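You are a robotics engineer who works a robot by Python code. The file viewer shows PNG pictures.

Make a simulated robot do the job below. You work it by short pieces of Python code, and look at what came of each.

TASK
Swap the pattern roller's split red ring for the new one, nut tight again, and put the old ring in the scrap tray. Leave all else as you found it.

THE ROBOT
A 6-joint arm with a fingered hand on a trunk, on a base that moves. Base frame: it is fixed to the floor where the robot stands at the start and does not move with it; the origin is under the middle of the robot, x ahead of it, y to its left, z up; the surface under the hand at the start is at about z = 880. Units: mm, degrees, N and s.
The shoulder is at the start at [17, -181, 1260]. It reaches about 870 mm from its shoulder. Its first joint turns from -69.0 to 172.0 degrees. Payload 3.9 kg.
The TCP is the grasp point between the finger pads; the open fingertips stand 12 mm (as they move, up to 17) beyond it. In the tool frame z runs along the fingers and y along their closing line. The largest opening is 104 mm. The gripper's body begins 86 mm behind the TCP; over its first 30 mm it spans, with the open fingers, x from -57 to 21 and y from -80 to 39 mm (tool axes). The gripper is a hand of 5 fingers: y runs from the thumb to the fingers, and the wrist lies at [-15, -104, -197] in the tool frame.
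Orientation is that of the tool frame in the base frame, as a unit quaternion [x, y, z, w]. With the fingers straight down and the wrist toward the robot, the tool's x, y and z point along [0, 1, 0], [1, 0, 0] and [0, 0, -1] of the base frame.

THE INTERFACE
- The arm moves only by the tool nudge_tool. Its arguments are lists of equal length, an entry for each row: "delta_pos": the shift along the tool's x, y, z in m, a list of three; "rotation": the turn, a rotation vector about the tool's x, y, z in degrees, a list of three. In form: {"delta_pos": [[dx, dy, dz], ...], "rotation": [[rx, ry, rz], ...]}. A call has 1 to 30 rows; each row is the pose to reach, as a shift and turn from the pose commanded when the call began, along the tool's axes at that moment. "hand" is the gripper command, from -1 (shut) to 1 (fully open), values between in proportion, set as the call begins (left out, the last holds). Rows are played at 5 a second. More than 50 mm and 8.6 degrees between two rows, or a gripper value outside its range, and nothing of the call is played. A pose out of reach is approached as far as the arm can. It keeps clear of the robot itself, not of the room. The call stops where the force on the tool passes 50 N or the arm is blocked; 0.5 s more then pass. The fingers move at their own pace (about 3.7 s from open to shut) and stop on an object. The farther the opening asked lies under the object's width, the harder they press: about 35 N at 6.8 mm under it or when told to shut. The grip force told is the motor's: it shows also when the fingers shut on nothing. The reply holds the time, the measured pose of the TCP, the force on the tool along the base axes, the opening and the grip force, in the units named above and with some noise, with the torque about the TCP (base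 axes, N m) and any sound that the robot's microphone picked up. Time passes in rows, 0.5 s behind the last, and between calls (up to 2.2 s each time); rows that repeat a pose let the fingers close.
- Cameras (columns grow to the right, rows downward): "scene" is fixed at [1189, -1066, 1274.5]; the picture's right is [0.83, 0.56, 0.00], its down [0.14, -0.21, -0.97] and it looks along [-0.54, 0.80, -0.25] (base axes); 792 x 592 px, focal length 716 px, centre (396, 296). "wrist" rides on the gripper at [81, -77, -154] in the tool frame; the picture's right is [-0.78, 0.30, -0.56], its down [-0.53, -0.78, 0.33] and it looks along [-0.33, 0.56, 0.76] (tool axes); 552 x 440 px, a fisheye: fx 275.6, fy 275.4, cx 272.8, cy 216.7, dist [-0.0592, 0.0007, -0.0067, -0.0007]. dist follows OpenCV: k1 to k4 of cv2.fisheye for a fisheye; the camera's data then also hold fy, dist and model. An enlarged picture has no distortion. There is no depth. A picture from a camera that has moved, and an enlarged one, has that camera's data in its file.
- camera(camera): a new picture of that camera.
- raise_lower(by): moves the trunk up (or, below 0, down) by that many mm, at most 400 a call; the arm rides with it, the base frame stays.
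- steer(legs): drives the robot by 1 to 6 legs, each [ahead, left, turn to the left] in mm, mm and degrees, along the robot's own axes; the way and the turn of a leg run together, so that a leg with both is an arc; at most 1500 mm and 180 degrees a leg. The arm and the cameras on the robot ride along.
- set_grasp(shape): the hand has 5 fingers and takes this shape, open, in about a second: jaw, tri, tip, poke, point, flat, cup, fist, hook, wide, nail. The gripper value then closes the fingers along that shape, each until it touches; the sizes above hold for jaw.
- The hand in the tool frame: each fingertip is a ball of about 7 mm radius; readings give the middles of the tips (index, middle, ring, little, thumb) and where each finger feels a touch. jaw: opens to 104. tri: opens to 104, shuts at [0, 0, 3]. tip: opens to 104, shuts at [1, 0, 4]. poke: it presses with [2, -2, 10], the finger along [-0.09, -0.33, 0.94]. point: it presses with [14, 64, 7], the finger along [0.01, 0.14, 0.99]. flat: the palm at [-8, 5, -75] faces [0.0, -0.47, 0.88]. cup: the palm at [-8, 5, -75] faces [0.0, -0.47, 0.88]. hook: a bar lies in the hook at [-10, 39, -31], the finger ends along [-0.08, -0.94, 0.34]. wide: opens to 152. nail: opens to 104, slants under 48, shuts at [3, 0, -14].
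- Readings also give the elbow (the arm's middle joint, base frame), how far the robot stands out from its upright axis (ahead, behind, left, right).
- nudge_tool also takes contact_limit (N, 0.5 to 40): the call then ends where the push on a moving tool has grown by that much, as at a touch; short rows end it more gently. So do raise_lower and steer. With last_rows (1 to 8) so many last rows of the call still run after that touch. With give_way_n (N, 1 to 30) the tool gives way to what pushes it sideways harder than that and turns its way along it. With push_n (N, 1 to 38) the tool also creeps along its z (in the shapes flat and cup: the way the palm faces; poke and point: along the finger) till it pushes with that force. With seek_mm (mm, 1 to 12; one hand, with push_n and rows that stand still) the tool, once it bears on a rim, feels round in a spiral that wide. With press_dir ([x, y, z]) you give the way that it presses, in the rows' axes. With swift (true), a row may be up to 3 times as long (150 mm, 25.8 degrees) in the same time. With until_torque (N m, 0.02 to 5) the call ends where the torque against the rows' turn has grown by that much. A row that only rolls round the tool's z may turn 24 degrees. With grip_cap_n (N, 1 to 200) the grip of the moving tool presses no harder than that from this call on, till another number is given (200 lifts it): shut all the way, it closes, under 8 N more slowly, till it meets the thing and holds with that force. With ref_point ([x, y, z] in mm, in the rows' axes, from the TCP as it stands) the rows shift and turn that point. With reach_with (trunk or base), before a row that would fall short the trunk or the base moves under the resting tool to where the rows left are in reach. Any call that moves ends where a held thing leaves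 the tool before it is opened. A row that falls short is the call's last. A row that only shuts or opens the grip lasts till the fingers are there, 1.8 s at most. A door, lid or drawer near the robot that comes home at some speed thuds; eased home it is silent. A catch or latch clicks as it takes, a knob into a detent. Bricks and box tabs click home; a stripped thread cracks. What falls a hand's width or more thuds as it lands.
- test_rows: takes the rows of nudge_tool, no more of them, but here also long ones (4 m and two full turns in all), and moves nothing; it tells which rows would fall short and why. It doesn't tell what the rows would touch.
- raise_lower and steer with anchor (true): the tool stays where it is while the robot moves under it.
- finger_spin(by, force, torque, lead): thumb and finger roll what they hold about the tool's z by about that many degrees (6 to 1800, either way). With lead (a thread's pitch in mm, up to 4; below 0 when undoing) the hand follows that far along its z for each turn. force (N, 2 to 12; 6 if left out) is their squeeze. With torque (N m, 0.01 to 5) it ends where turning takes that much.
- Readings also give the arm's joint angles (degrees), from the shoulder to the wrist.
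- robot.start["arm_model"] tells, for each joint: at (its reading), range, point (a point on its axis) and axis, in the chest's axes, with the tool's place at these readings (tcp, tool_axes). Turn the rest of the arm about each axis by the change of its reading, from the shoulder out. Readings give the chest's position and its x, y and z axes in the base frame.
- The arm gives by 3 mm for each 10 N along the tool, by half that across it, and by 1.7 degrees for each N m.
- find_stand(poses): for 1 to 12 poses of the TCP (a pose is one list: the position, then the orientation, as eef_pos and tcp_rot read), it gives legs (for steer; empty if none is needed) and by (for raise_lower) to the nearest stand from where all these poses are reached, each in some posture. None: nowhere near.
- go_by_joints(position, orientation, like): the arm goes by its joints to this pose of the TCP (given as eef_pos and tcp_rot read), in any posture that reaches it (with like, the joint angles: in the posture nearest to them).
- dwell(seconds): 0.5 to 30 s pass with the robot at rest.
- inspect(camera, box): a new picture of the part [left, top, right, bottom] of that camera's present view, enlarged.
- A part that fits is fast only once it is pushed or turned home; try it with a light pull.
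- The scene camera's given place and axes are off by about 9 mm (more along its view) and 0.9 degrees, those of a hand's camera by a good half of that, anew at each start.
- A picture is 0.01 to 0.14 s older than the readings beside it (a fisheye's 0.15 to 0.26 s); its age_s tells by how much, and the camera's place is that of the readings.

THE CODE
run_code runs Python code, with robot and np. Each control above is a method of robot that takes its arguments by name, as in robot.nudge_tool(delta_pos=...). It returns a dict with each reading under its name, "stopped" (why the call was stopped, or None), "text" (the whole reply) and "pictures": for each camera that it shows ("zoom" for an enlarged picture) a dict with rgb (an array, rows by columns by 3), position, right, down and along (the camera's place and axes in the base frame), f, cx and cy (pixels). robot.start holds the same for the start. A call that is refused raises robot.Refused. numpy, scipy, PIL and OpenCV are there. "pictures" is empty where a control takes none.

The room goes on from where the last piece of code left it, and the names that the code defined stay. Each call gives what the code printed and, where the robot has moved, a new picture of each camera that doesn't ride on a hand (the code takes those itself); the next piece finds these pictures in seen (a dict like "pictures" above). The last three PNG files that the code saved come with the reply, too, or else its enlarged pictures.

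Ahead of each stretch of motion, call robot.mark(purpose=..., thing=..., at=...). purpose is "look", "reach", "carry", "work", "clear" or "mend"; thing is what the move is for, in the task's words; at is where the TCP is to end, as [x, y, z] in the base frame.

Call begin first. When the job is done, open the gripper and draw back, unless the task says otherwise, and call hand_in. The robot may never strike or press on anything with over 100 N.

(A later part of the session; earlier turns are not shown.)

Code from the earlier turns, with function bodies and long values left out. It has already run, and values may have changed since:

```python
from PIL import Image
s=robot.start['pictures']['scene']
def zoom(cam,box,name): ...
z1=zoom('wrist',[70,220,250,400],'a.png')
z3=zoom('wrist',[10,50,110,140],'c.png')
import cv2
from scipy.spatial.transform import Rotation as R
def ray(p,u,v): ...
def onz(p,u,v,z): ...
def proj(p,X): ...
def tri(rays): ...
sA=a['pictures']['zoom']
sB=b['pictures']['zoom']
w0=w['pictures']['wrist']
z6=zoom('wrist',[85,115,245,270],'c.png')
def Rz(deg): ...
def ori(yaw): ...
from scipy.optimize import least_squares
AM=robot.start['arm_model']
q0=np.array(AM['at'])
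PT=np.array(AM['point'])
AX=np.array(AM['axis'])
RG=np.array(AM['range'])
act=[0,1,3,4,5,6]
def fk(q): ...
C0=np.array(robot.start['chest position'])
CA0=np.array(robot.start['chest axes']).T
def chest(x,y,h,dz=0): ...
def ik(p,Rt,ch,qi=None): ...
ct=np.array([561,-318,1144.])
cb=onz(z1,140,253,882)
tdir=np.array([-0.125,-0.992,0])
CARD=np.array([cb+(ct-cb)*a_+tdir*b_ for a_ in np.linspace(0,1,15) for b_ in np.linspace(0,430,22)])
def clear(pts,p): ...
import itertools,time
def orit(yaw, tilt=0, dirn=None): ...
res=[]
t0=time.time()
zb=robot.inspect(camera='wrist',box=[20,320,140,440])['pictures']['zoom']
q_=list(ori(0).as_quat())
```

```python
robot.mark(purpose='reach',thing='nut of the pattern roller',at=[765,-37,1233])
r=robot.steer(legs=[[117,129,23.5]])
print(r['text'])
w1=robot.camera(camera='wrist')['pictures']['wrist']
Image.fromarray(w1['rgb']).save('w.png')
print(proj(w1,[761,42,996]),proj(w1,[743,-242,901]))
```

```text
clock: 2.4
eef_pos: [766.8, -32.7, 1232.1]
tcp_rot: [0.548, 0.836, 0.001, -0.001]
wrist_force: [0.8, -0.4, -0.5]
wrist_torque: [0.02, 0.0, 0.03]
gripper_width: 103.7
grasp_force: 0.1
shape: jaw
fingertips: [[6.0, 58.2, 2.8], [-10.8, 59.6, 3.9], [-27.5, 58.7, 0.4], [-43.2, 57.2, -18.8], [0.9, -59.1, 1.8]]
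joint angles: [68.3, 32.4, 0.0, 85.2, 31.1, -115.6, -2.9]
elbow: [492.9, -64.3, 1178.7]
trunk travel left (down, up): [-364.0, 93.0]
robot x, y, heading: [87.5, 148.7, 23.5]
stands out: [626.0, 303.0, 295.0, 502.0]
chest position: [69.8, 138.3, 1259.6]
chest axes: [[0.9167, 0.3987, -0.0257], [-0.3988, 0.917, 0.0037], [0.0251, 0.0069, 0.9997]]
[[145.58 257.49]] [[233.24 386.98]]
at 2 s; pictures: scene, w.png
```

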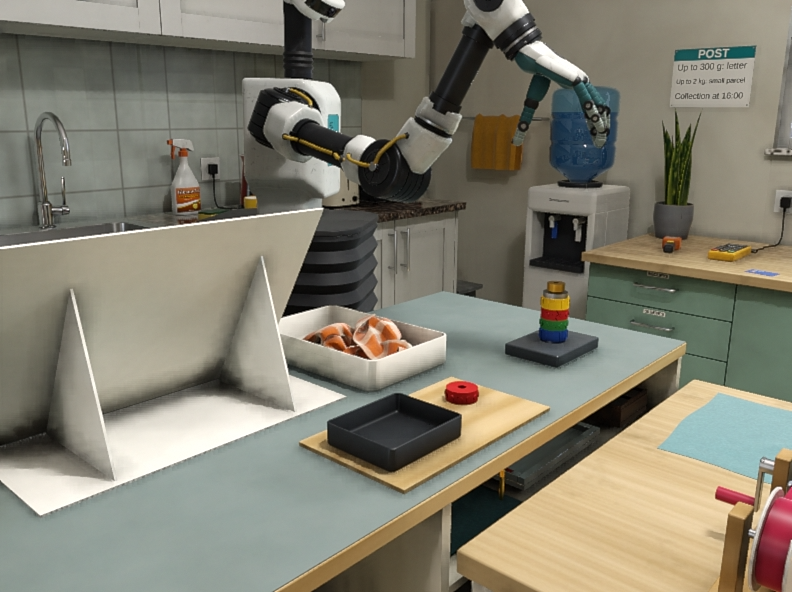

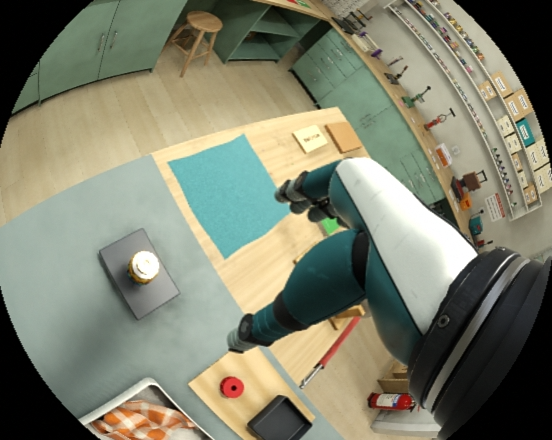

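```python
LOG=[]
def wz(X,half,name=None,cam='wrist'):
    p=robot.camera(camera=cam)['pictures'][cam]
    u,v=proj(p,X)[0]
    H,W=p['rgb'].shape[:2]
    hx=half*(792/592 if cam=='scene' else 1)
    box=[int(max(0,u-hx)),int(max(0,v-half)),int(min(W,u+hx)),int(min(H,v+half))]
    z=robot.inspect(camera=cam,box=box)['pictures']['zoom']
    if name: Image.fromarray(z['rgb']).save(name)
    return z
A1=wz([761,42,950],50,'a.png'); A2=wz([745,-290,890],60,'b.png'); A3=wz([766,-33,1260],50,'c.png','scene')
r1=r
for z in (A1,A2,A3): print({k:v for k,v in z.items() if k!='rgb'})
def tips(r): return R.from_quat(r['tcp_rot']).apply(np.array(r['fingertips']))+np.array(r['eef_pos'])
print(proj(A3,tips(r)))
print(proj(A1,[761,42,996]))
```

```text
{'position': array([ 665.9,    9.2, 1387. ]), 'right': array([ 0.58, -0.6 ,  0.56]), 'down': array([-0.5 , -0.8 , -0.34]), 'along': array([ 0.64, -0.08, -0.76]), 'f': 989.6, 'cx': 856.4, 'cy': 57.0, 'age_s': 0.18}
{'position': array([ 665.9,    9.2, 1387. ]), 'right': array([ 0.58, -0.6 ,  0.56]), 'down': array([-0.5 , -0.8 , -0.34]), 'along': array([ 0.64, -0.08, -0.76]), 'f': 743.1, 'cx': 388.8, 'cy': -356.8, 'age_s': 0.18}
{'position': array([ 1189. , -1066. ,  1274.5]), 'right': array([0.83, 0.56, 0.  ]), 'down': array([ 0.14, -0.21, -0.97]), 'along': array([-0.54,  0.8 , -0.25]), 'f': 4237.9, 'cx': -518.6, 'cy': 1349.8, 'age_s': 0.034}
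[[632.09 427.71]
 [642.63 435.33]
 [645.01 423.77]
 [649.11 344.32]
 [158.8  421.28]]
[[351.55 219.  ]]
at 2 s; pictures: a.png, b.png, c.png
```

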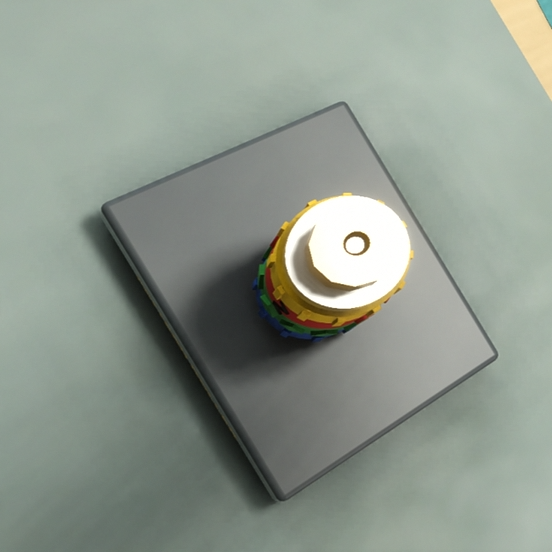

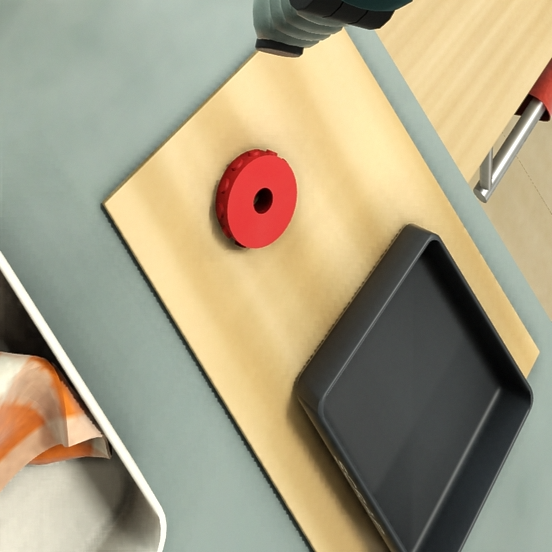

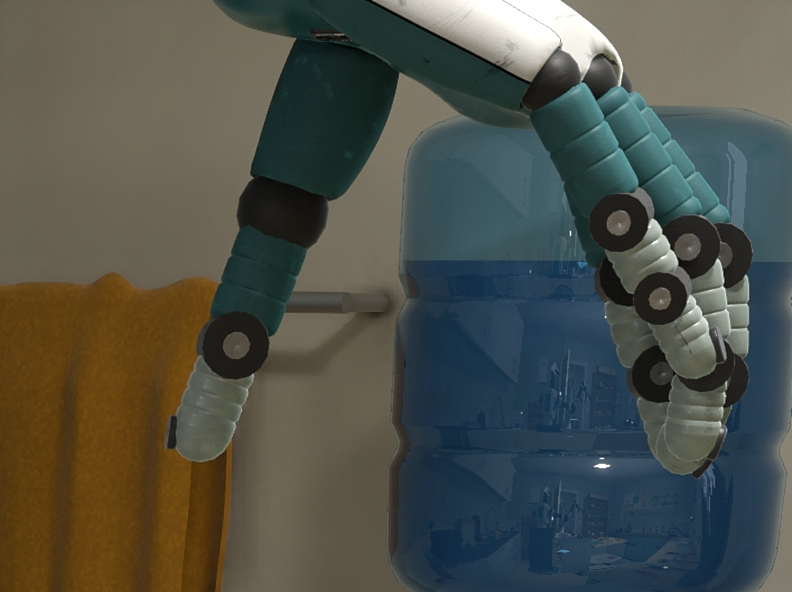

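```python
from scipy.spatial.transform import Slerp
from scipy.interpolate import CubicSpline, PchipInterpolator
ST={}
def sync(r):
    ST['p']=np.array(r['eef_pos'],float);ST['R']=R.from_quat(r['tcp_rot']);ST['r']=r
def yawof(Rt):
    m=Rt.as_matrix();return np.degrees(np.arctan2(m[1,1],m[0,1]))
def show(r):
    Rt=R.from_quat(r['tcp_rot'])
    print('t',r['clock'],'stop:',r['stopped'],'| p',r['eef_pos'],'yaw %.1f'%yawof(Rt),'zaxis',np.round(np.degrees(Rt.as_matrix()[:2,2]),2),'F',r['wrist_force'],'T',r['wrist_torque'],'w',r['gripper_width'],'g',r['grasp_force'])
    skip=('clock','eef_pos','tcp_rot','wrist_force','wrist_torque','gripper_width','grasp_force','trunk travel','robot x','stands out','chest axes','shape')
    print('   '+' ; '.join(l for l in r['text'].split('\n') if not l.startswith(skip)))
def hv(wd): return float(np.clip(wd/52-1,-1,1))
def rows(P,Rs):
    Ri=ST['R'].inv()
    return dict(delta_pos=[list(map(float,Ri.apply(np.array(p)-ST['p'])/1000)) for p in P],rotation=[list(map(float,np.degrees((Ri*q).as_rotvec()))) for q in Rs])
def play(P,Rs,**kw):
    r=robot.nudge_tool(**rows(P,Rs),**kw)
    if r['stopped'] or 'push_n' in kw or 'give_way_n' in kw: sync(r)
    else: ST['p']=np.array(P[-1],float);ST['R']=Rs[-1];ST['r']=r
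    LOG.append(r);show(r);return r
def plan(wps,R1=None,step=36,rad=30,rspan=(0,1),nmin=3):
    W=[ST['p']]+[np.array(w_,float) for w_ in wps]
    pts=[W[0]]
    for i in range(1,len(W)-1):
        a_,b_,c_=W[i-1],W[i],W[i+1]
        la,lc=np.linalg.norm(b_-a_),np.linalg.norm(c_-b_)
        ri=rad[i-1] if np.ndim(rad) else rad
        p0=b_+(a_-b_)/la*min(ri,la/2);p2=b_+(c_-b_)/lc*min(ri,lc/2)
        pts+=[(1-t)**2*p0+2*t*(1-t)*b_+t*t*p2 for t in np.linspace(0,1,12)]
    pts.append(W[-1]);pts=np.array(pts)
    sL=np.r_[0,np.cumsum(np.linalg.norm(np.diff(pts,axis=0),axis=1)+1e-9)]
    R1=ST['R'] if R1 is None else R1
    sl=Slerp([0,1],R.concatenate([ST['R'],R1]))
    for n in range(nmin,31):
        t=np.arange(1,n+1)/n; e=0.3*t+0.7*(0.5-0.5*np.cos(np.pi*t))
        P=np.stack([np.interp(e*sL[-1],sL,pts[:,k]) for k in range(3)],1)
        u=np.clip((e-rspan[0])/(rspan[1]-rspan[0]),0,1)
        ang=np.degrees((ST['R'].inv()*R1).magnitude())
        if np.max(np.linalg.norm(np.diff(np.vstack([W[0],P]),axis=0),axis=1))<=step and np.max(np.diff(np.r_[0,u]))*ang<=8: break
    return list(P),[sl(x) for x in u]
def go(wps,R1=None,step=36,rad=30,rspan=(0,1),nmin=3,**kw):
    P,Rs=plan(wps,R1,step,rad,rspan,nmin);return play(P,Rs,**kw)
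print(tri([ray(A1,356,243),ray(z3,235,365)]),tri([ray(A2,262.5,201),ray(z6,226,208)]))
robot.mark(purpose='reach',thing='nut of the pattern roller',at=[753,37,1030])
r=robot.set_grasp(shape='tip');sync(r);show(r)
r=go([[753,37,1090],[753,37,1030]],ori(0),hand=hv(52))
r2=r
B1=wz([753,37,1010],70,'a.png'); B2=wz([761,42,1015],45,'b.png','scene')
w2=robot.camera(camera='wrist')['pictures']['wrist'];Image.fromarray(w2['rgb']).save('w.png')
print(proj(B1,tips(r)),proj(B2,tips(r)),proj(B1,[753,37,996]))
```

```text
(array([ 754.61,   33.38, 1006.77]), [0.09797176689797762, 0.09797176689788913]) (array([ 741.31, -242.58,  906.31]), [0.3544843458350053, 0.3544843458350981])
t 3.3 stop: None | p [767.9, -32.8, 1234.5] yaw 23.5 zaxis [0.06 0.1 ] F [0.0, 0.5, 0.0] T [-0.03, -0.03, -0.02] w 97.6 g 0.0
   fingertips: [[0.4, 57.7, 2.3], [-9.2, -3.2, -44.6], [-24.4, -7.0, -49.5], [-36.4, -9.5, -55.9], [0.9, -59.1, 1.8]] ; joint angles: [68.3, 32.3, 0.0, 85.2, 30.9, -115.6, -2.9] ; elbow: [492.9, -64.3, 1178.7] ; chest position: [69.9, 138.6, 1259.6]
t 6.4 stop: None | p [749.7, 40.1, 1030.8] yaw 0.2 zaxis [-0.    0.16] F [-0.8, 1.0, -0.3] T [0.0, 0.01, 0.03] w 50.5 g 0.0
   fingertips: [[0.0, 32.8, 4.3], [-8.8, -2.5, -46.7], [-25.1, -7.8, -54.7], [-35.6, -7.5, -62.4], [0.0, -34.6, 3.3]] ; joint angles: [38.8, 17.0, 0.0, 97.4, 3.3, -100.0, 18.7] ; elbow: [413.2, -11.0, 1027.7] ; joints allow a turn about the tool's z of: [70.0, -100.0] ; chest position: [68.5, 139.3, 1260.4]
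[[356.76 109.31]
 [524.24 227.14]
 [629.76 297.63]
 [716.82 320.09]
 [252.74 418.11]] [[482.09 268.13]
 [344.92  56.64]
 [300.54  31.85]
 [286.26   6.59]
 [229.38 233.12]] [[251.74 262.31]]
at 6 s; pictures: scene, a.png, b.png, w.png
```

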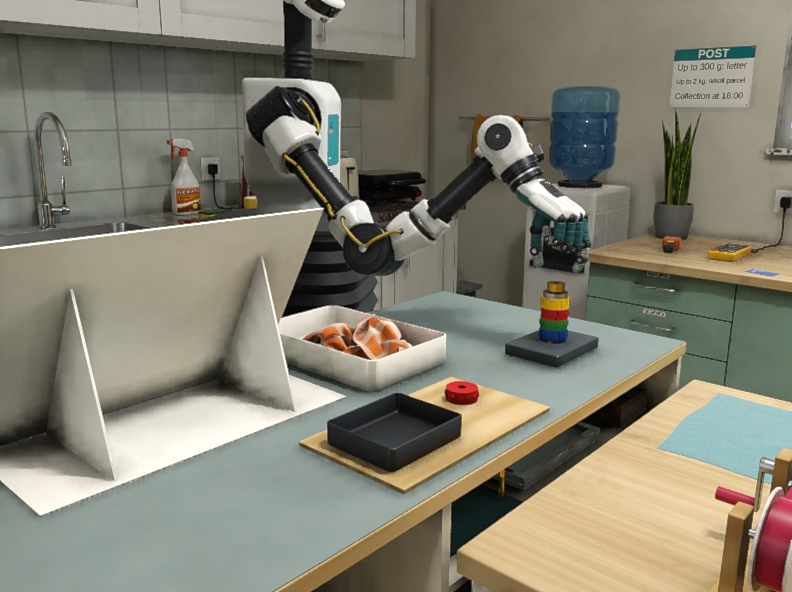

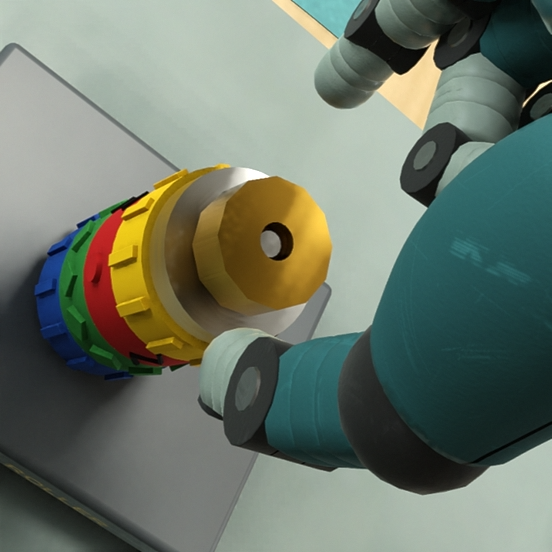

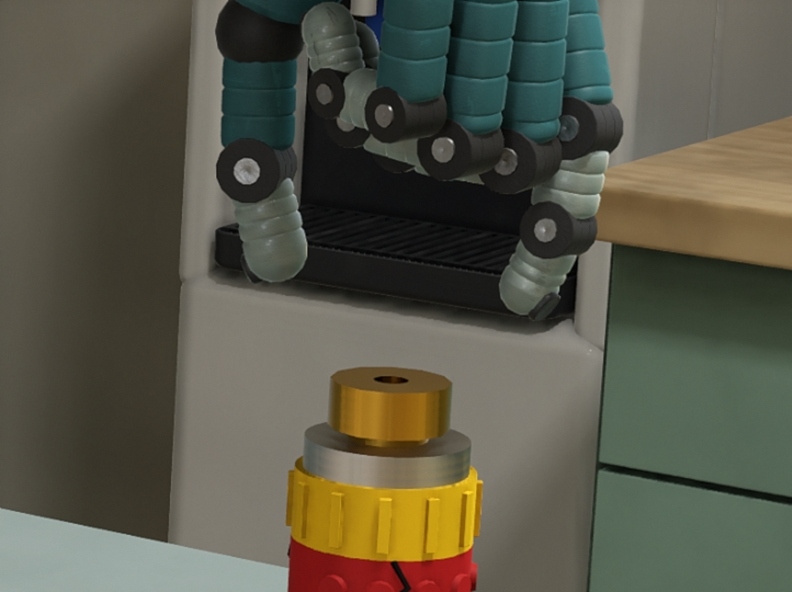

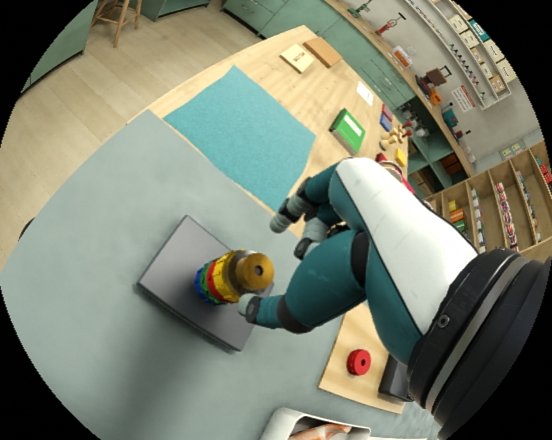

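```python
C1=wz(tips(r)[0],25,'a.png'); C2=wz([753,37,900],85,'b.png'); C3=wz([745,-242,900],50,'c.png')
print(C1['f'],B1['f'],B2['f'])
print(proj(C1,tips(r)))
for z_,rr in ((A1,r1),(B1,r2),(z3,robot.start)):
    Rt=R.from_quat(rr['tcp_rot']); print(Rt.inv().apply(z_['position']-np.array(rr['eef_pos'])), np.round(Rt.inv().apply(np.array([z_['right'],z_['down'],z_['along']])),4).tolist())
```

```text
2059.2 962.1 4708.8
[[ 280.74  280.22]
 [ 639.21  532.42]
 [ 865.06  683.27]
 [1051.39  731.34]
 [  58.1   941.14]]
[  79.1   -75.72 -154.73] [[-0.7758, 0.2952, -0.5576], [-0.5357, -0.7751, 0.3351], [-0.3333, 0.5588, 0.7595]]
[  81.05  -74.57 -154.37] [[-0.7762, 0.2984, -0.5555], [-0.5362, -0.7758, 0.3324], [-0.3318, 0.5559, 0.7622]]
[  82.62  -74.03 -154.  ] [[-0.7761, 0.2954, -0.557], [-0.5335, -0.7785, 0.3307], [-0.336, 0.5539, 0.7618]]
at 6 s; pictures: a.png, b.png, c.png
```

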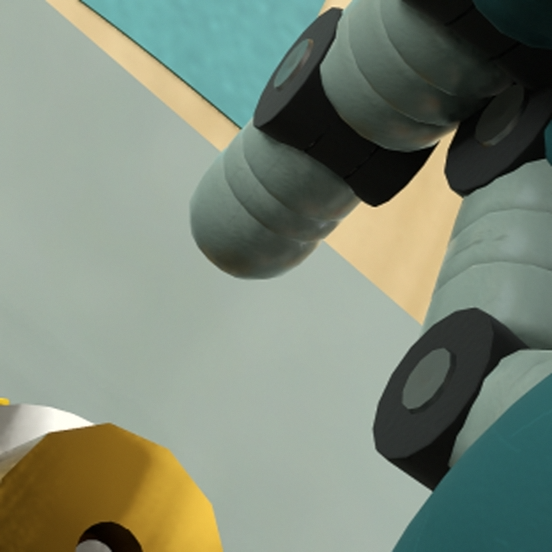

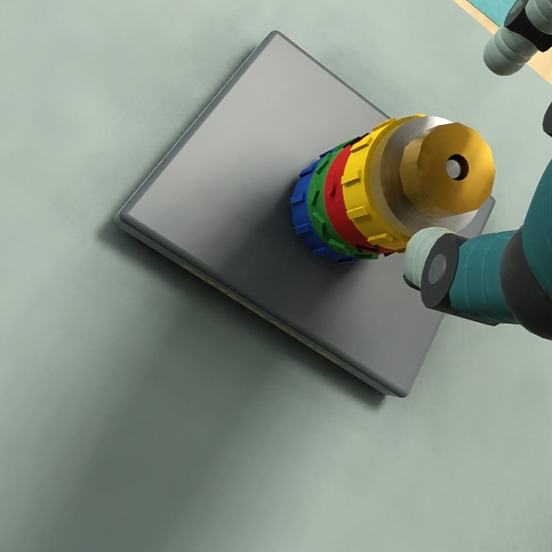

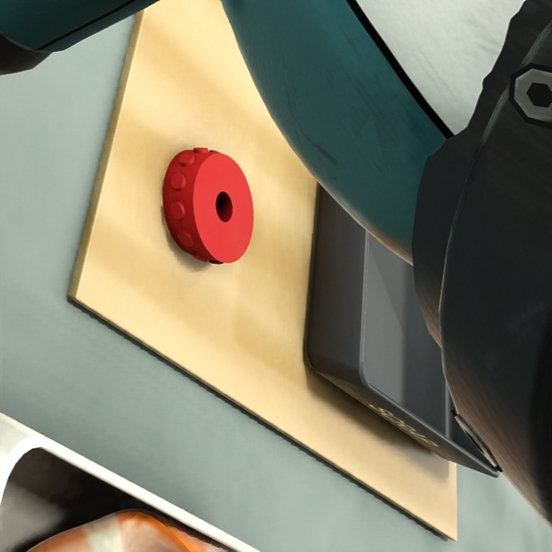

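```python
CAMP=np.array([81,-77,-154.])
M_=np.array([[-0.7760,0.2963,-0.5567],[-0.5351,-0.7765,0.3327],[-0.3337,0.5562,0.7612]]).T
RC=R.from_matrix(M_)
def camR(p): return R.from_matrix(np.array([p['right'],p['down'],p['along']]).T)
def hand(p):
    Rt=camR(p)*RC.inv(); return np.array(p['position'])-Rt.apply(CAMP),Rt
def corr(p,e):
    q=dict(p);Rc=camR(p);q['position']=np.array(p['position'])+Rc.apply(e[:3])
    m=(Rc*R.from_rotvec(np.radians(e[3:]))).as_matrix()
    q['right'],q['down'],q['along']=m.T;return q
def tipw(pw,rr,i):
    p,Rt=hand(pw);return p+Rt.apply(rr['fingertips'][i])
OBS=[('s',sA,'nut',(402,95),2),('s',B2,'nut',(391,380),2),('w',z3,'nut',(235,365),1.5),('w',A1,'nut',(356.5,243),1),('w',B1,'nut',(277,242),1),
('s',sB,'new',(505,184),1),('w',z6,'new',(226,208),1),('w',A2,'new',(262.5,201),1),('w',C3,'new',(224,206),1),
('s',sB,'b1',(472,155),2),('w',z6,'b1',(68,217),1.5),('w',A2,'b1',(104,203),2),('w',C3,'b1',(75,299),3),
('s',sB,'b2',(762,243),2),('w',z6,'b2',(251,95),1.5),
('s',sB,'b3',(27,346),2),('w',z6,'b3',(440,483),1.5),('w',C3,'b3',(457,541),3),
('w',A1,'s1',(104,206),2.5),('w',C2,'s1',(117,216),2.5),
('w',A1,'s2',(345,102),2.5),('w',C2,'s2',(276,31),2.5),('s',sA,'s2',(630,389),4),
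('w',A1,'s3',(283,500),2.5),('w',C2,'s3',(406,395),3),('s',sA,'s3',(129,423),4),
('w',A1,'s4',(497,356),2.5),('s',sA,'s4',(409,494),4),
('s',A3,tipw(A1,r1,4),(201,433),3),('s',A3,tipw(A1,r1,3),(694,352),5),
('s',B2,tipw(B1,r2,4),(277,254),3),('s',B2,tipw(B1,r2,0),(529,287),3),
('w',C1,tipw(B1,r2,0),(254,216),6),('w',B1,tipw(B1,r2,4),(238,385),8)]
LM0=dict(nut=[753,37,1000],new=[742,-242,902],b1=[686,-175,884],b2=[854,-195,884],b3=[648,-474,884],s1=[715,110,900],s2=[815,95,900],s3=[700,-25,900],s4=[800,-40,900])
def bundle():
    names=list(LM0)
    def f(x):
        es,ew=x[:6],x[6:12];L=dict(zip(names,x[12:].reshape(-1,3)));o=[]
        for c,p,X,uv,sg in OBS:
            X=L[X] if isinstance(X,str) else X
            o+=list((proj(corr(p,es if c=='s' else ew),X)[0]-uv)/sg)
        o+=list(es/np.array([6,6,10,.6,.6,.6]))+list(ew/np.array([3.5,3.5,5,.35,.35,.35]))
        o+=[(L['b1'][2]-L[k][2])/.2 for k in('b2','b3')]+[(L['s1'][2]-L[k][2])/.3 for k in('s2','s3','s4')]
        return np.array(o)
    sol=least_squares(f,np.r_[np.zeros(12),np.array(list(LM0.values()),float).ravel()])
    sd=np.sqrt(np.diag(np.linalg.inv(sol.jac.T@sol.jac)))
    print('es',sol.x[:6],sd[:6]);print('ew',sol.x[6:12],sd[6:12])
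    L=dict(zip(names,sol.x[12:].reshape(-1,3)))
    for i,k in enumerate(names): print(k,L[k],sd[12+3*i:15+3*i])
    print(np.round(sol.fun[:2*len(OBS)].reshape(-1,2),1).tolist())
    return sol.x[:6],sol.x[6:12],L
ES,EW,L=bundle()
print(hand(B1)[0],hand(A1)[0],hand(z3)[0])
```

```text
es [ 3.94  1.82 -2.02  0.14 -0.55 -0.67] [3.14 3.56 2.99 0.18 0.16 0.14]
ew [ 3.37  2.54 -0.59 -0.28  0.24  0.14] [0.69 0.54 1.02 0.11 0.1  0.06]
nut [ 757.01   28.94 1000.85] [0.47 0.58 0.57]
new [ 741.27 -249.65  903.88] [0.73 0.86 0.93]
b1 [ 684.73 -182.4   884.99] [0.8  0.92 1.1 ]
b2 [ 851.71 -202.58  885.01] [1.09 1.33 1.11]
b3 [ 647.69 -479.61  884.94] [1.19 1.2  1.12]
s1 [717.35 104.65 900.73] [0.77 0.86 0.93]
s2 [814.51  91.27 900.76] [0.86 0.97 0.94]
s3 [700.24 -33.   900.72] [0.81 0.99 0.94]
s4 [796.38 -45.65 900.78] [0.99 1.27 0.94]
[[1.0, 0.6], [0.8, 0.3], [1.2, 2.4], [-2.6, -2.0], [1.8, 0.8], [0.1, 0.0], [-0.1, 1.8], [-0.8, -2.4], [1.5, 0.7], [0.6, -0.1], [0.2, 1.1], [-0.9, -0.4], [0.4, -0.3], [0.1, 0.5], [-0.3, 0.1], [0.3, -0.2], [-0.2, 0.0], [1.5, 0.0], [-2.0, -1.2], [2.2, -0.0], [-0.9, -0.6], [0.9, 0.5], [0.4, 0.6], [-0.5, -0.5], [1.0, 0.4], [0.2, 0.2], [-0.1, -0.1], [-0.1, 0.5], [0.1, -0.7], [-0.1, 0.9], [-2.0, -1.8], [-1.6, -0.2], [-1.8, 1.1], [-0.4, -0.2]]
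[ 752.1    40.47 1030.99] [ 769.19  -33.66 1233.06] [ 551.38 -438.34 1233.36]
at 6 s; pictures: none, as the robot has not moved
```

```python
cs=lambda p:corr(p,ES); cw=lambda p:corr(p,EW)
hp,hR=hand(B1);print(hp,yawof(hR),hR.as_matrix()[:,2])
print(tipw(B1,r2,0),tipw(B1,r2,4))
print(proj(cs(B2),[hp-[0,0,4],[757,28.9,1027],[757,28.9,1000.9],[757,28.9,960],tipw(B1,r2,0),tipw(B1,r2,4)]))
X,e=tri([ray(cs(B2),391,380),ray(cw(B1),277,242)]);print(X,e)
def circ(c,r_,n=90): t=np.linspace(0,2*np.pi,n);return np.array(c)+np.c_[r_*np.cos(t),r_*np.sin(t),0*t]
def overlay(p,items,name,sc=2):
    im=cv2.resize(np.ascontiguousarray(p['rgb']),None,fx=sc,fy=sc,interpolation=cv2.INTER_CUBIC)
    for P in items:
        for u,v in proj(p,P): cv2.circle(im,(int(round(u*sc)),int(round(v*sc))),1,(255,0,255),-1)
    Image.fromarray(im).save(name)
its=[circ(X-[0,0,dz],r_) for dz,r_ in [(0,15),(0,4.2),(12,15),(16,21),(24,21),(24,23),(42,23),(60,23),(78,23),(96,23)]]
overlay(cs(sA),its,'a.png');overlay(cw(B1),its,'b.png')
```

```text
[ 752.1    40.47 1030.99] 0.270156984943666 [-0.  0. -1.]
[ 784.89   40.64 1026.65] [ 717.5    40.32 1027.73]
[[398.97 268.36]
 [399.37 278.59]
 [392.56 380.45]
 [382.05 537.82]
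 [524.14 286.36]
 [271.06 248.46]]
[ 756.67   29.37 1000.92] [0.2629725744597441, 0.26297257445961636]
at 6 s; pictures: a.png, b.png
```

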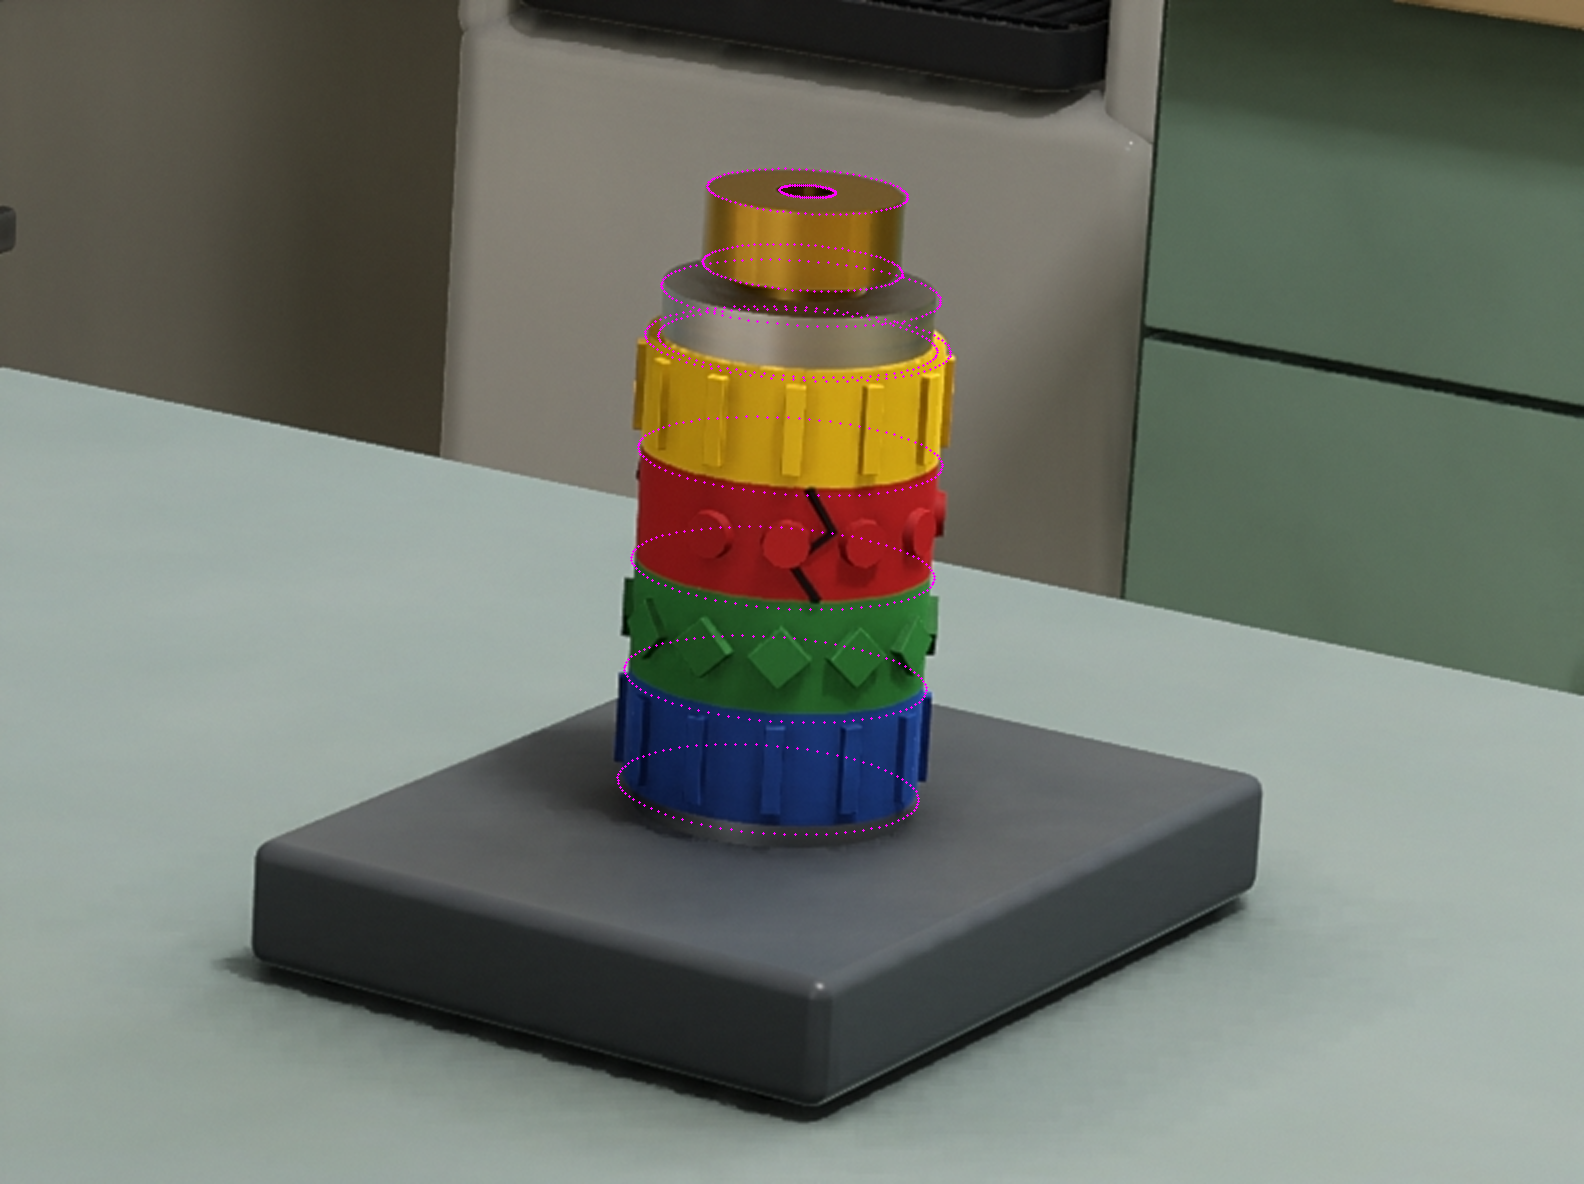

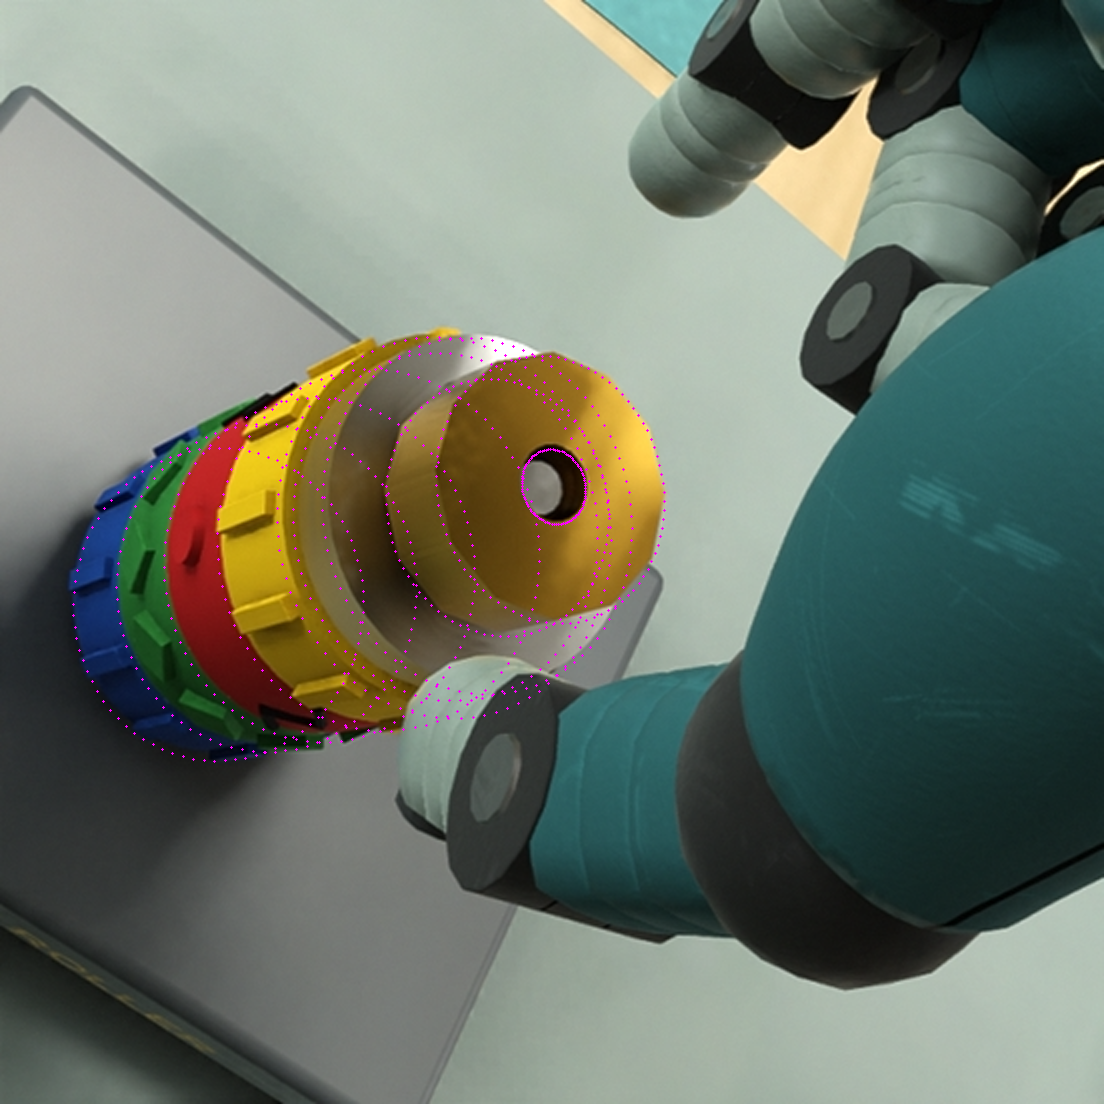

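```python
X2,e=tri([ray(cs(B2),391-5.5,380-3),ray(cw(B1),277-4,242+1)]);print(X2,e)
AXY=(0.35*X+0.65*X2)[:2];print(AXY)
def fix(rot=False):
    p=robot.camera(camera='wrist')['pictures']['wrist'];hp,hR=hand(p)
    print('hand by camera',hp,'yaw %.2f'%yawof(hR),np.degrees(hR.as_matrix()[:2,2]),' tracked',ST['p'])
    return hp,hR
ST['p']=fix()[0]
robot.mark(purpose='reach',thing='nut of the pattern roller',at=[*map(float,AXY),1000])
r=go([[*AXY,1018],[*AXY,1000]],step=14,rad=12)
r3=r;hp,hR=fix()
D1=wz([*AXY,997],60,'a.png'); D2=wz([761,42,995],40,'b.png','scene')
print(proj(cw(D1),[tipw(D1,r,0),tipw(D1,r,4),[*AXY,1001]]),proj(cs(D2),[tipw(D1,r,0),tipw(D1,r,4),[*AXY,1001]]))
```

```text
[ 755.3    30.29 1001.39] [0.7347270324542755, 0.7347270324545296]
[755.78  29.97]
hand by camera [ 752.1    40.47 1030.99] yaw 0.27 [-0.07  0.23]  tracked [ 753.   37. 1030.]
t 7.5 stop: None | p [753.1, 28.2, 1001.2] yaw 0.2 zaxis [-0.16  0.16] F [1.2, -0.2, -0.1] T [0.0, -0.02, 0.03] w 50.5 g 0.1
   fingertips: [[0.0, 32.8, 4.3], [-8.8, -2.5, -46.7], [-25.1, -7.8, -54.7], [-35.6, -7.5, -62.4], [0.0, -34.6, 3.3]] ; joint angles: [35.2, 19.0, 0.0, 96.0, 5.2, -95.1, 19.7] ; elbow: [398.8, -27.2, 1015.2] ; joints allow a turn about the tool's z of: [80.0, -110.0] ; chest position: [68.5, 139.1, 1260.4]
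hand by camera [755.03  28.7  998.7 ] yaw 0.26 [-0.2   0.09]  tracked [ 755.78   29.97 1000.  ]
[[306.22  91.17]
 [179.79 455.68]
 [266.66 234.87]] [[526.11 351.15]
 [241.33 303.01]
 [392.53 300.14]]
at 8 s; pictures: scene, a.png, b.png
```

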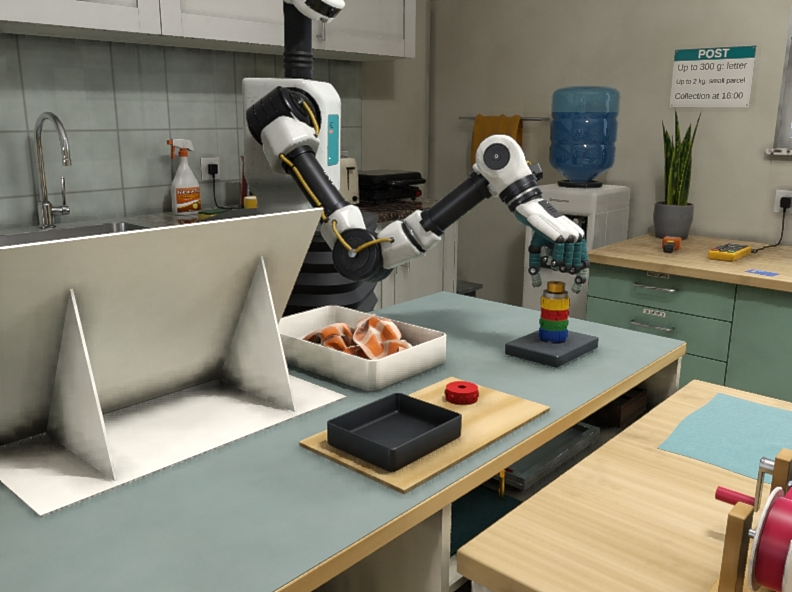

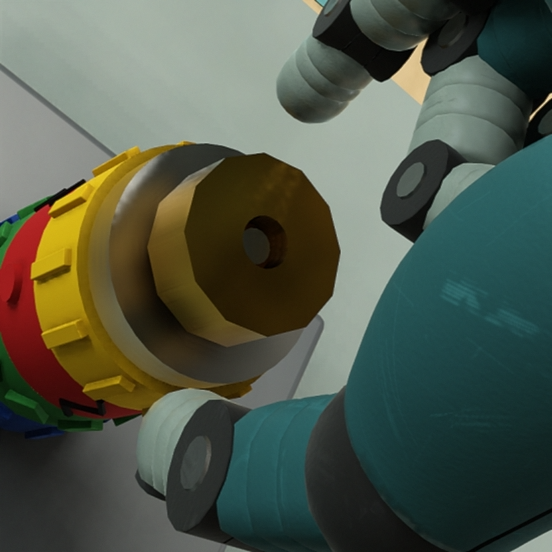

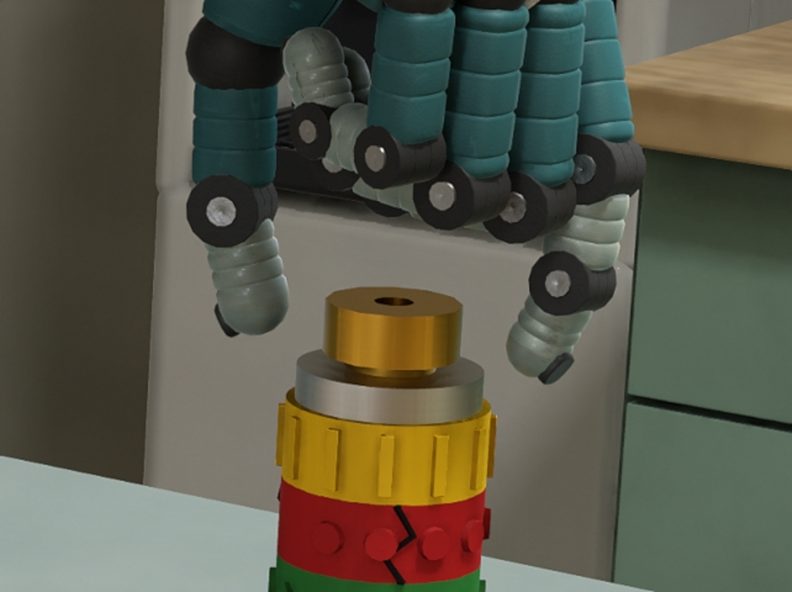

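```python
robot.mark(purpose='work',thing='nut of the pattern roller',at=[*map(float,AXY),1002])
r=robot.finger_spin(by=-360,force=10,lead=-1.5,torque=1.0);LOG.append(r);show(r)
fix()
E1=wz([*AXY,997],60,'a.png'); E2=wz([761,42,995],40,'b.png','scene')
```

```text
t 47.1 stop: None | p [753.3, 30.0, 1001.1] yaw 59.7 zaxis [0.12 0.44] F [0.0, 0.1, -0.5] T [0.03, 0.02, -0.03] w 31.9 g 0.0
   mean force: [-0.2, 0.17, 0.04] ; fingertips: [[0.3, 21.6, 4.2], [-8.7, -2.5, -54.7], [-24.6, -6.5, -60.6], [-37.0, -7.0, -66.4], [1.3, -24.5, 3.4]] ; joint angles: [40.4, 33.3, 0.0, 86.1, 54.1, -94.6, -30.9] ; elbow: [427.2, -92.1, 1064.2] ; chest position: [68.9, 138.9, 1260.7] ; fingers rolled: -360.0 ; strokes: 5
hand by camera [ 755.25   28.54 1000.11] yaw 59.86 [0.12 0.38]  tracked [ 755.78   29.97 1000.  ]
at 47 s; pictures: scene, a.png, b.png
```

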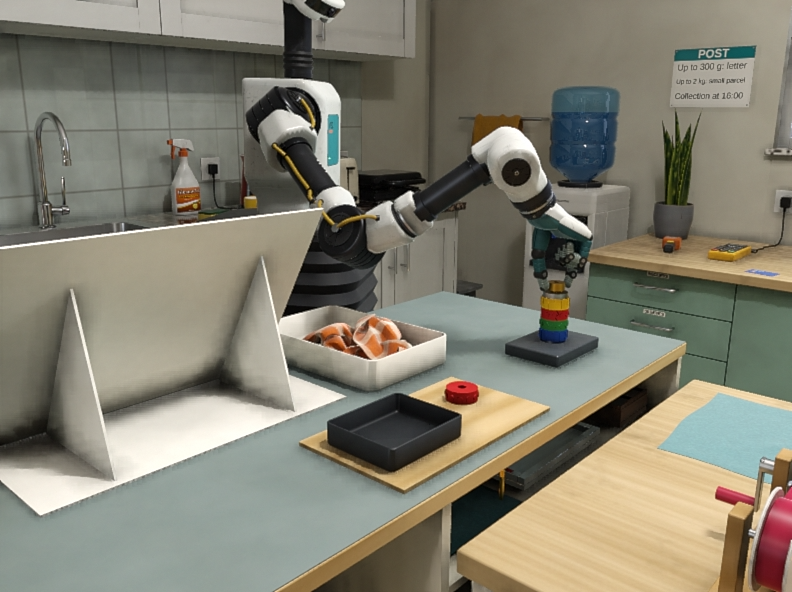

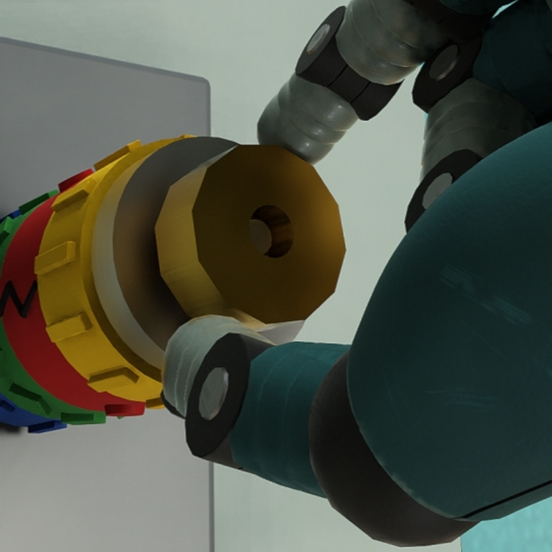

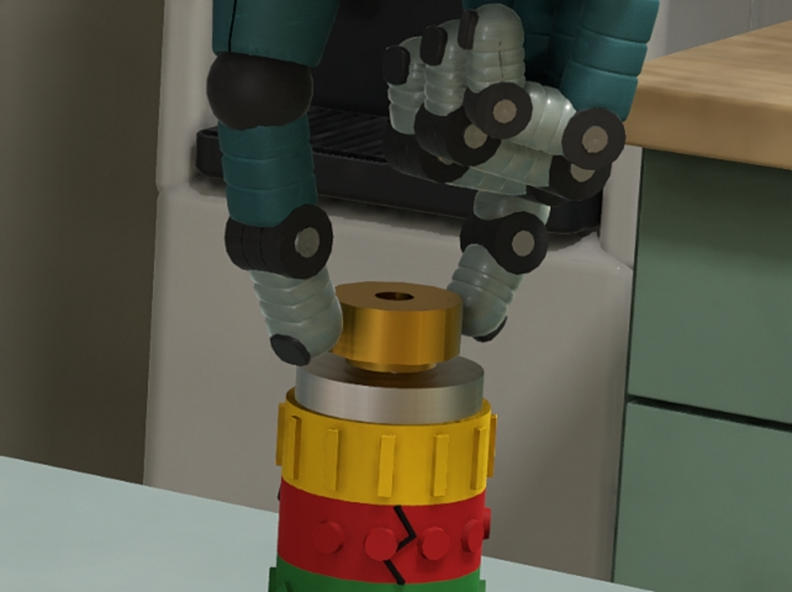

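```python
robot.mark(purpose='work',thing='nut of the pattern roller',at=[*map(float,AXY),1008])
t0=time.time()
r=robot.finger_spin(by=-1800,force=6,lead=-1.25); LOG.append(r); show(r); print(time.time()-t0)
hp,hR=fix()
E1=wz(hp-[0,0,3],60,'a.png'); E2=wz([761,42,995],40,'b.png','scene')
```

```text
t 111.9 stop: None | p [754.3, 28.0, 1004.6] yaw 79.4 zaxis [-0.42  0.38] F [-0.1, 0.5, 0.7] T [0.02, 0.02, 0.02] w 30.7 g 0.1
   mean force: [-0.01, 0.75, -0.59] ; fingertips: [[0.3, 21.6, 4.2], [-7.8, -2.5, -58.8], [-25.2, -3.9, -66.2], [-37.0, -5.0, -69.9], [0.4, -21.8, 3.2]] ; joint angles: [48.7, 32.1, 0.0, 73.8, 60.3, -103.4, -51.7] ; elbow: [452.6, -80.4, 1091.2] ; chest position: [69.2, 139.0, 1260.7] ; fingers rolled: -560.0 ; strokes: 7
148.71135234832764
hand by camera [ 755.02   27.59 1004.86] yaw 79.35 [-0.42  0.4 ]  tracked [ 755.78   29.97 1000.  ]
at 112 s; pictures: scene, a.png, b.png
```

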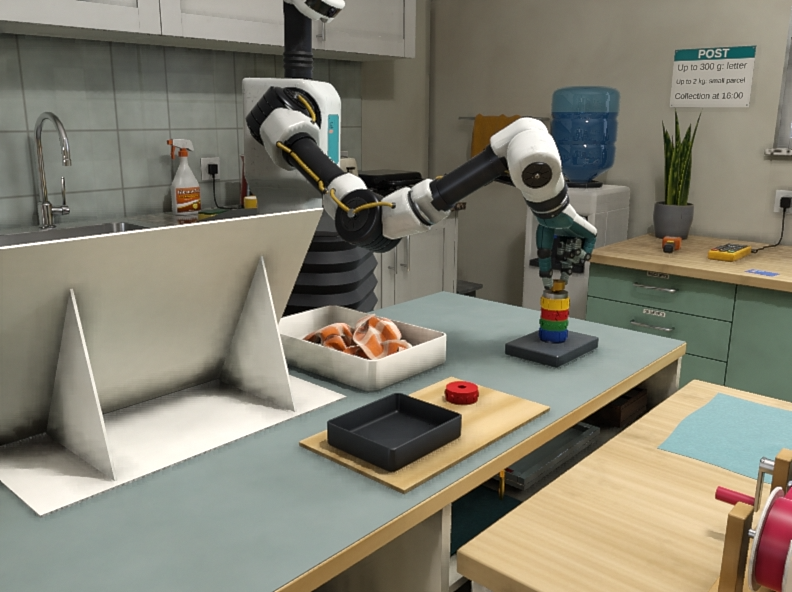

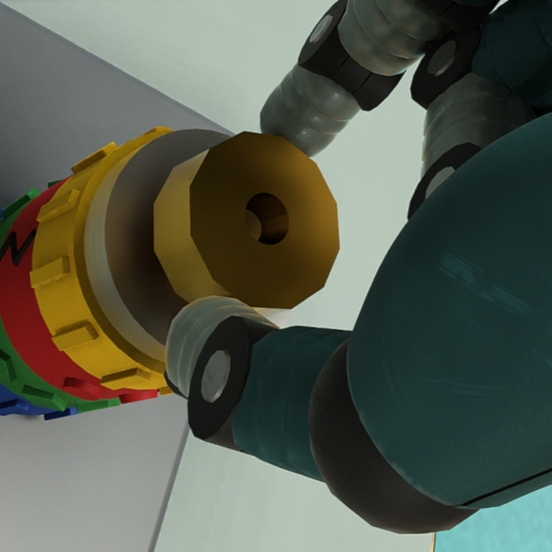

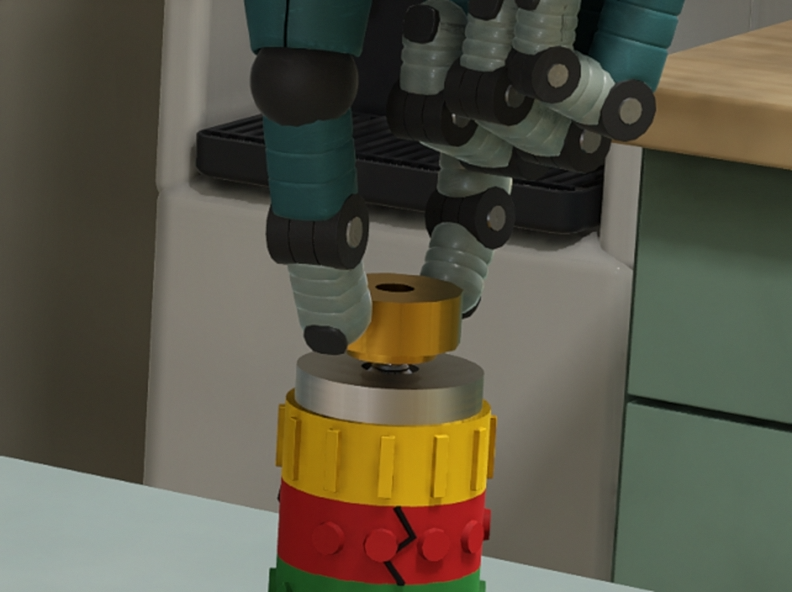

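```python
def toolcam(p):
    q=dict(p);q['position']=CAMP.copy();q['right'],q['down'],q['along']=RC.as_matrix().T;return corr(q,EW)
for nm,p,uv in [('D1',D1,(265,242)),('E1',E1,(267.5,218))]:
    tc=toolcam(p);print(nm,[np.round(onz(tc,*uv,z),1) for z in (-2,-1,0,1,2)])
def fkw(r):
    P,Rm,_=fk(np.array(r['joint angles']));A=np.array(r['chest axes']).T
    return A@P+np.array(r['chest position'])
for r_ in LOG: print(fkw(r_),r_['eef_pos'])
overlay(cs(E2),[tipw(E1,r,i)+7.3*(np.cos(np.linspace(0,6.28,40))[:,None]*E2['right']+np.sin(np.linspace(0,6.28,40))[:,None]*E2['down']) for i in (0,4)]+[circ([756.2,29.7,1004],15)],'a.png')
print(r['text'])
```

```text
D1 [array([ 1. , -0.3, -2. ]), array([ 0.5,  0.2, -1. ]), array([-0. ,  0.7,  0. ]), array([-0.5,  1.2,  1. ]), array([-1. ,  1.7,  2. ])]
E1 [array([ 1.1,  1.4, -2. ]), array([ 0.6,  1.9, -1. ]), array([0.1, 2.4, 0. ]), array([-0.4,  2.9,  1. ]), array([-0.9,  3.5,  2. ])]
[ 746.69   43.25 1034.27] [749.7, 40.1, 1030.8]
[ 751.47   30.54 1003.68] [753.1, 28.2, 1001.2]
[ 750.68   32.11 1005.17] [753.3, 30.0, 1001.1]
[ 750.51   31.76 1009.07] [754.3, 28.0, 1004.6]
clock: 111.9
eef_pos: [754.3, 28.0, 1004.6]
tcp_rot: [0.092, 0.996, 0.003, -0.004]
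wrist_force: [-0.1, 0.5, 0.7]
mean force: [-0.01, 0.75, -0.59]
wrist_torque: [0.02, 0.02, 0.02]
gripper_width: 30.7
grasp_force: 0.1
shape: tip
fingertips: [[0.3, 21.6, 4.2], [-7.8, -2.5, -58.8], [-25.2, -3.9, -66.2], [-37.0, -5.0, -69.9], [0.4, -21.8, 3.2]]
joint angles: [48.7, 32.1, 0.0, 73.8, 60.3, -103.4, -51.7]
elbow: [452.6, -80.4, 1091.2]
trunk travel left (down, up): [-364.0, 93.0]
robot x, y, heading: [87.5, 148.6, 23.5]
stands out: [627.0, 303.0, 295.0, 523.0]
chest position: [69.2, 139.0, 1260.7]
chest axes: [[0.9167, 0.3987, -0.026], [-0.3987, 0.9171, 0.0034], [0.0252, 0.0073, 0.9997]]
fingers rolled: -560.0
strokes: 7
at 112 s; pictures: a.png
```

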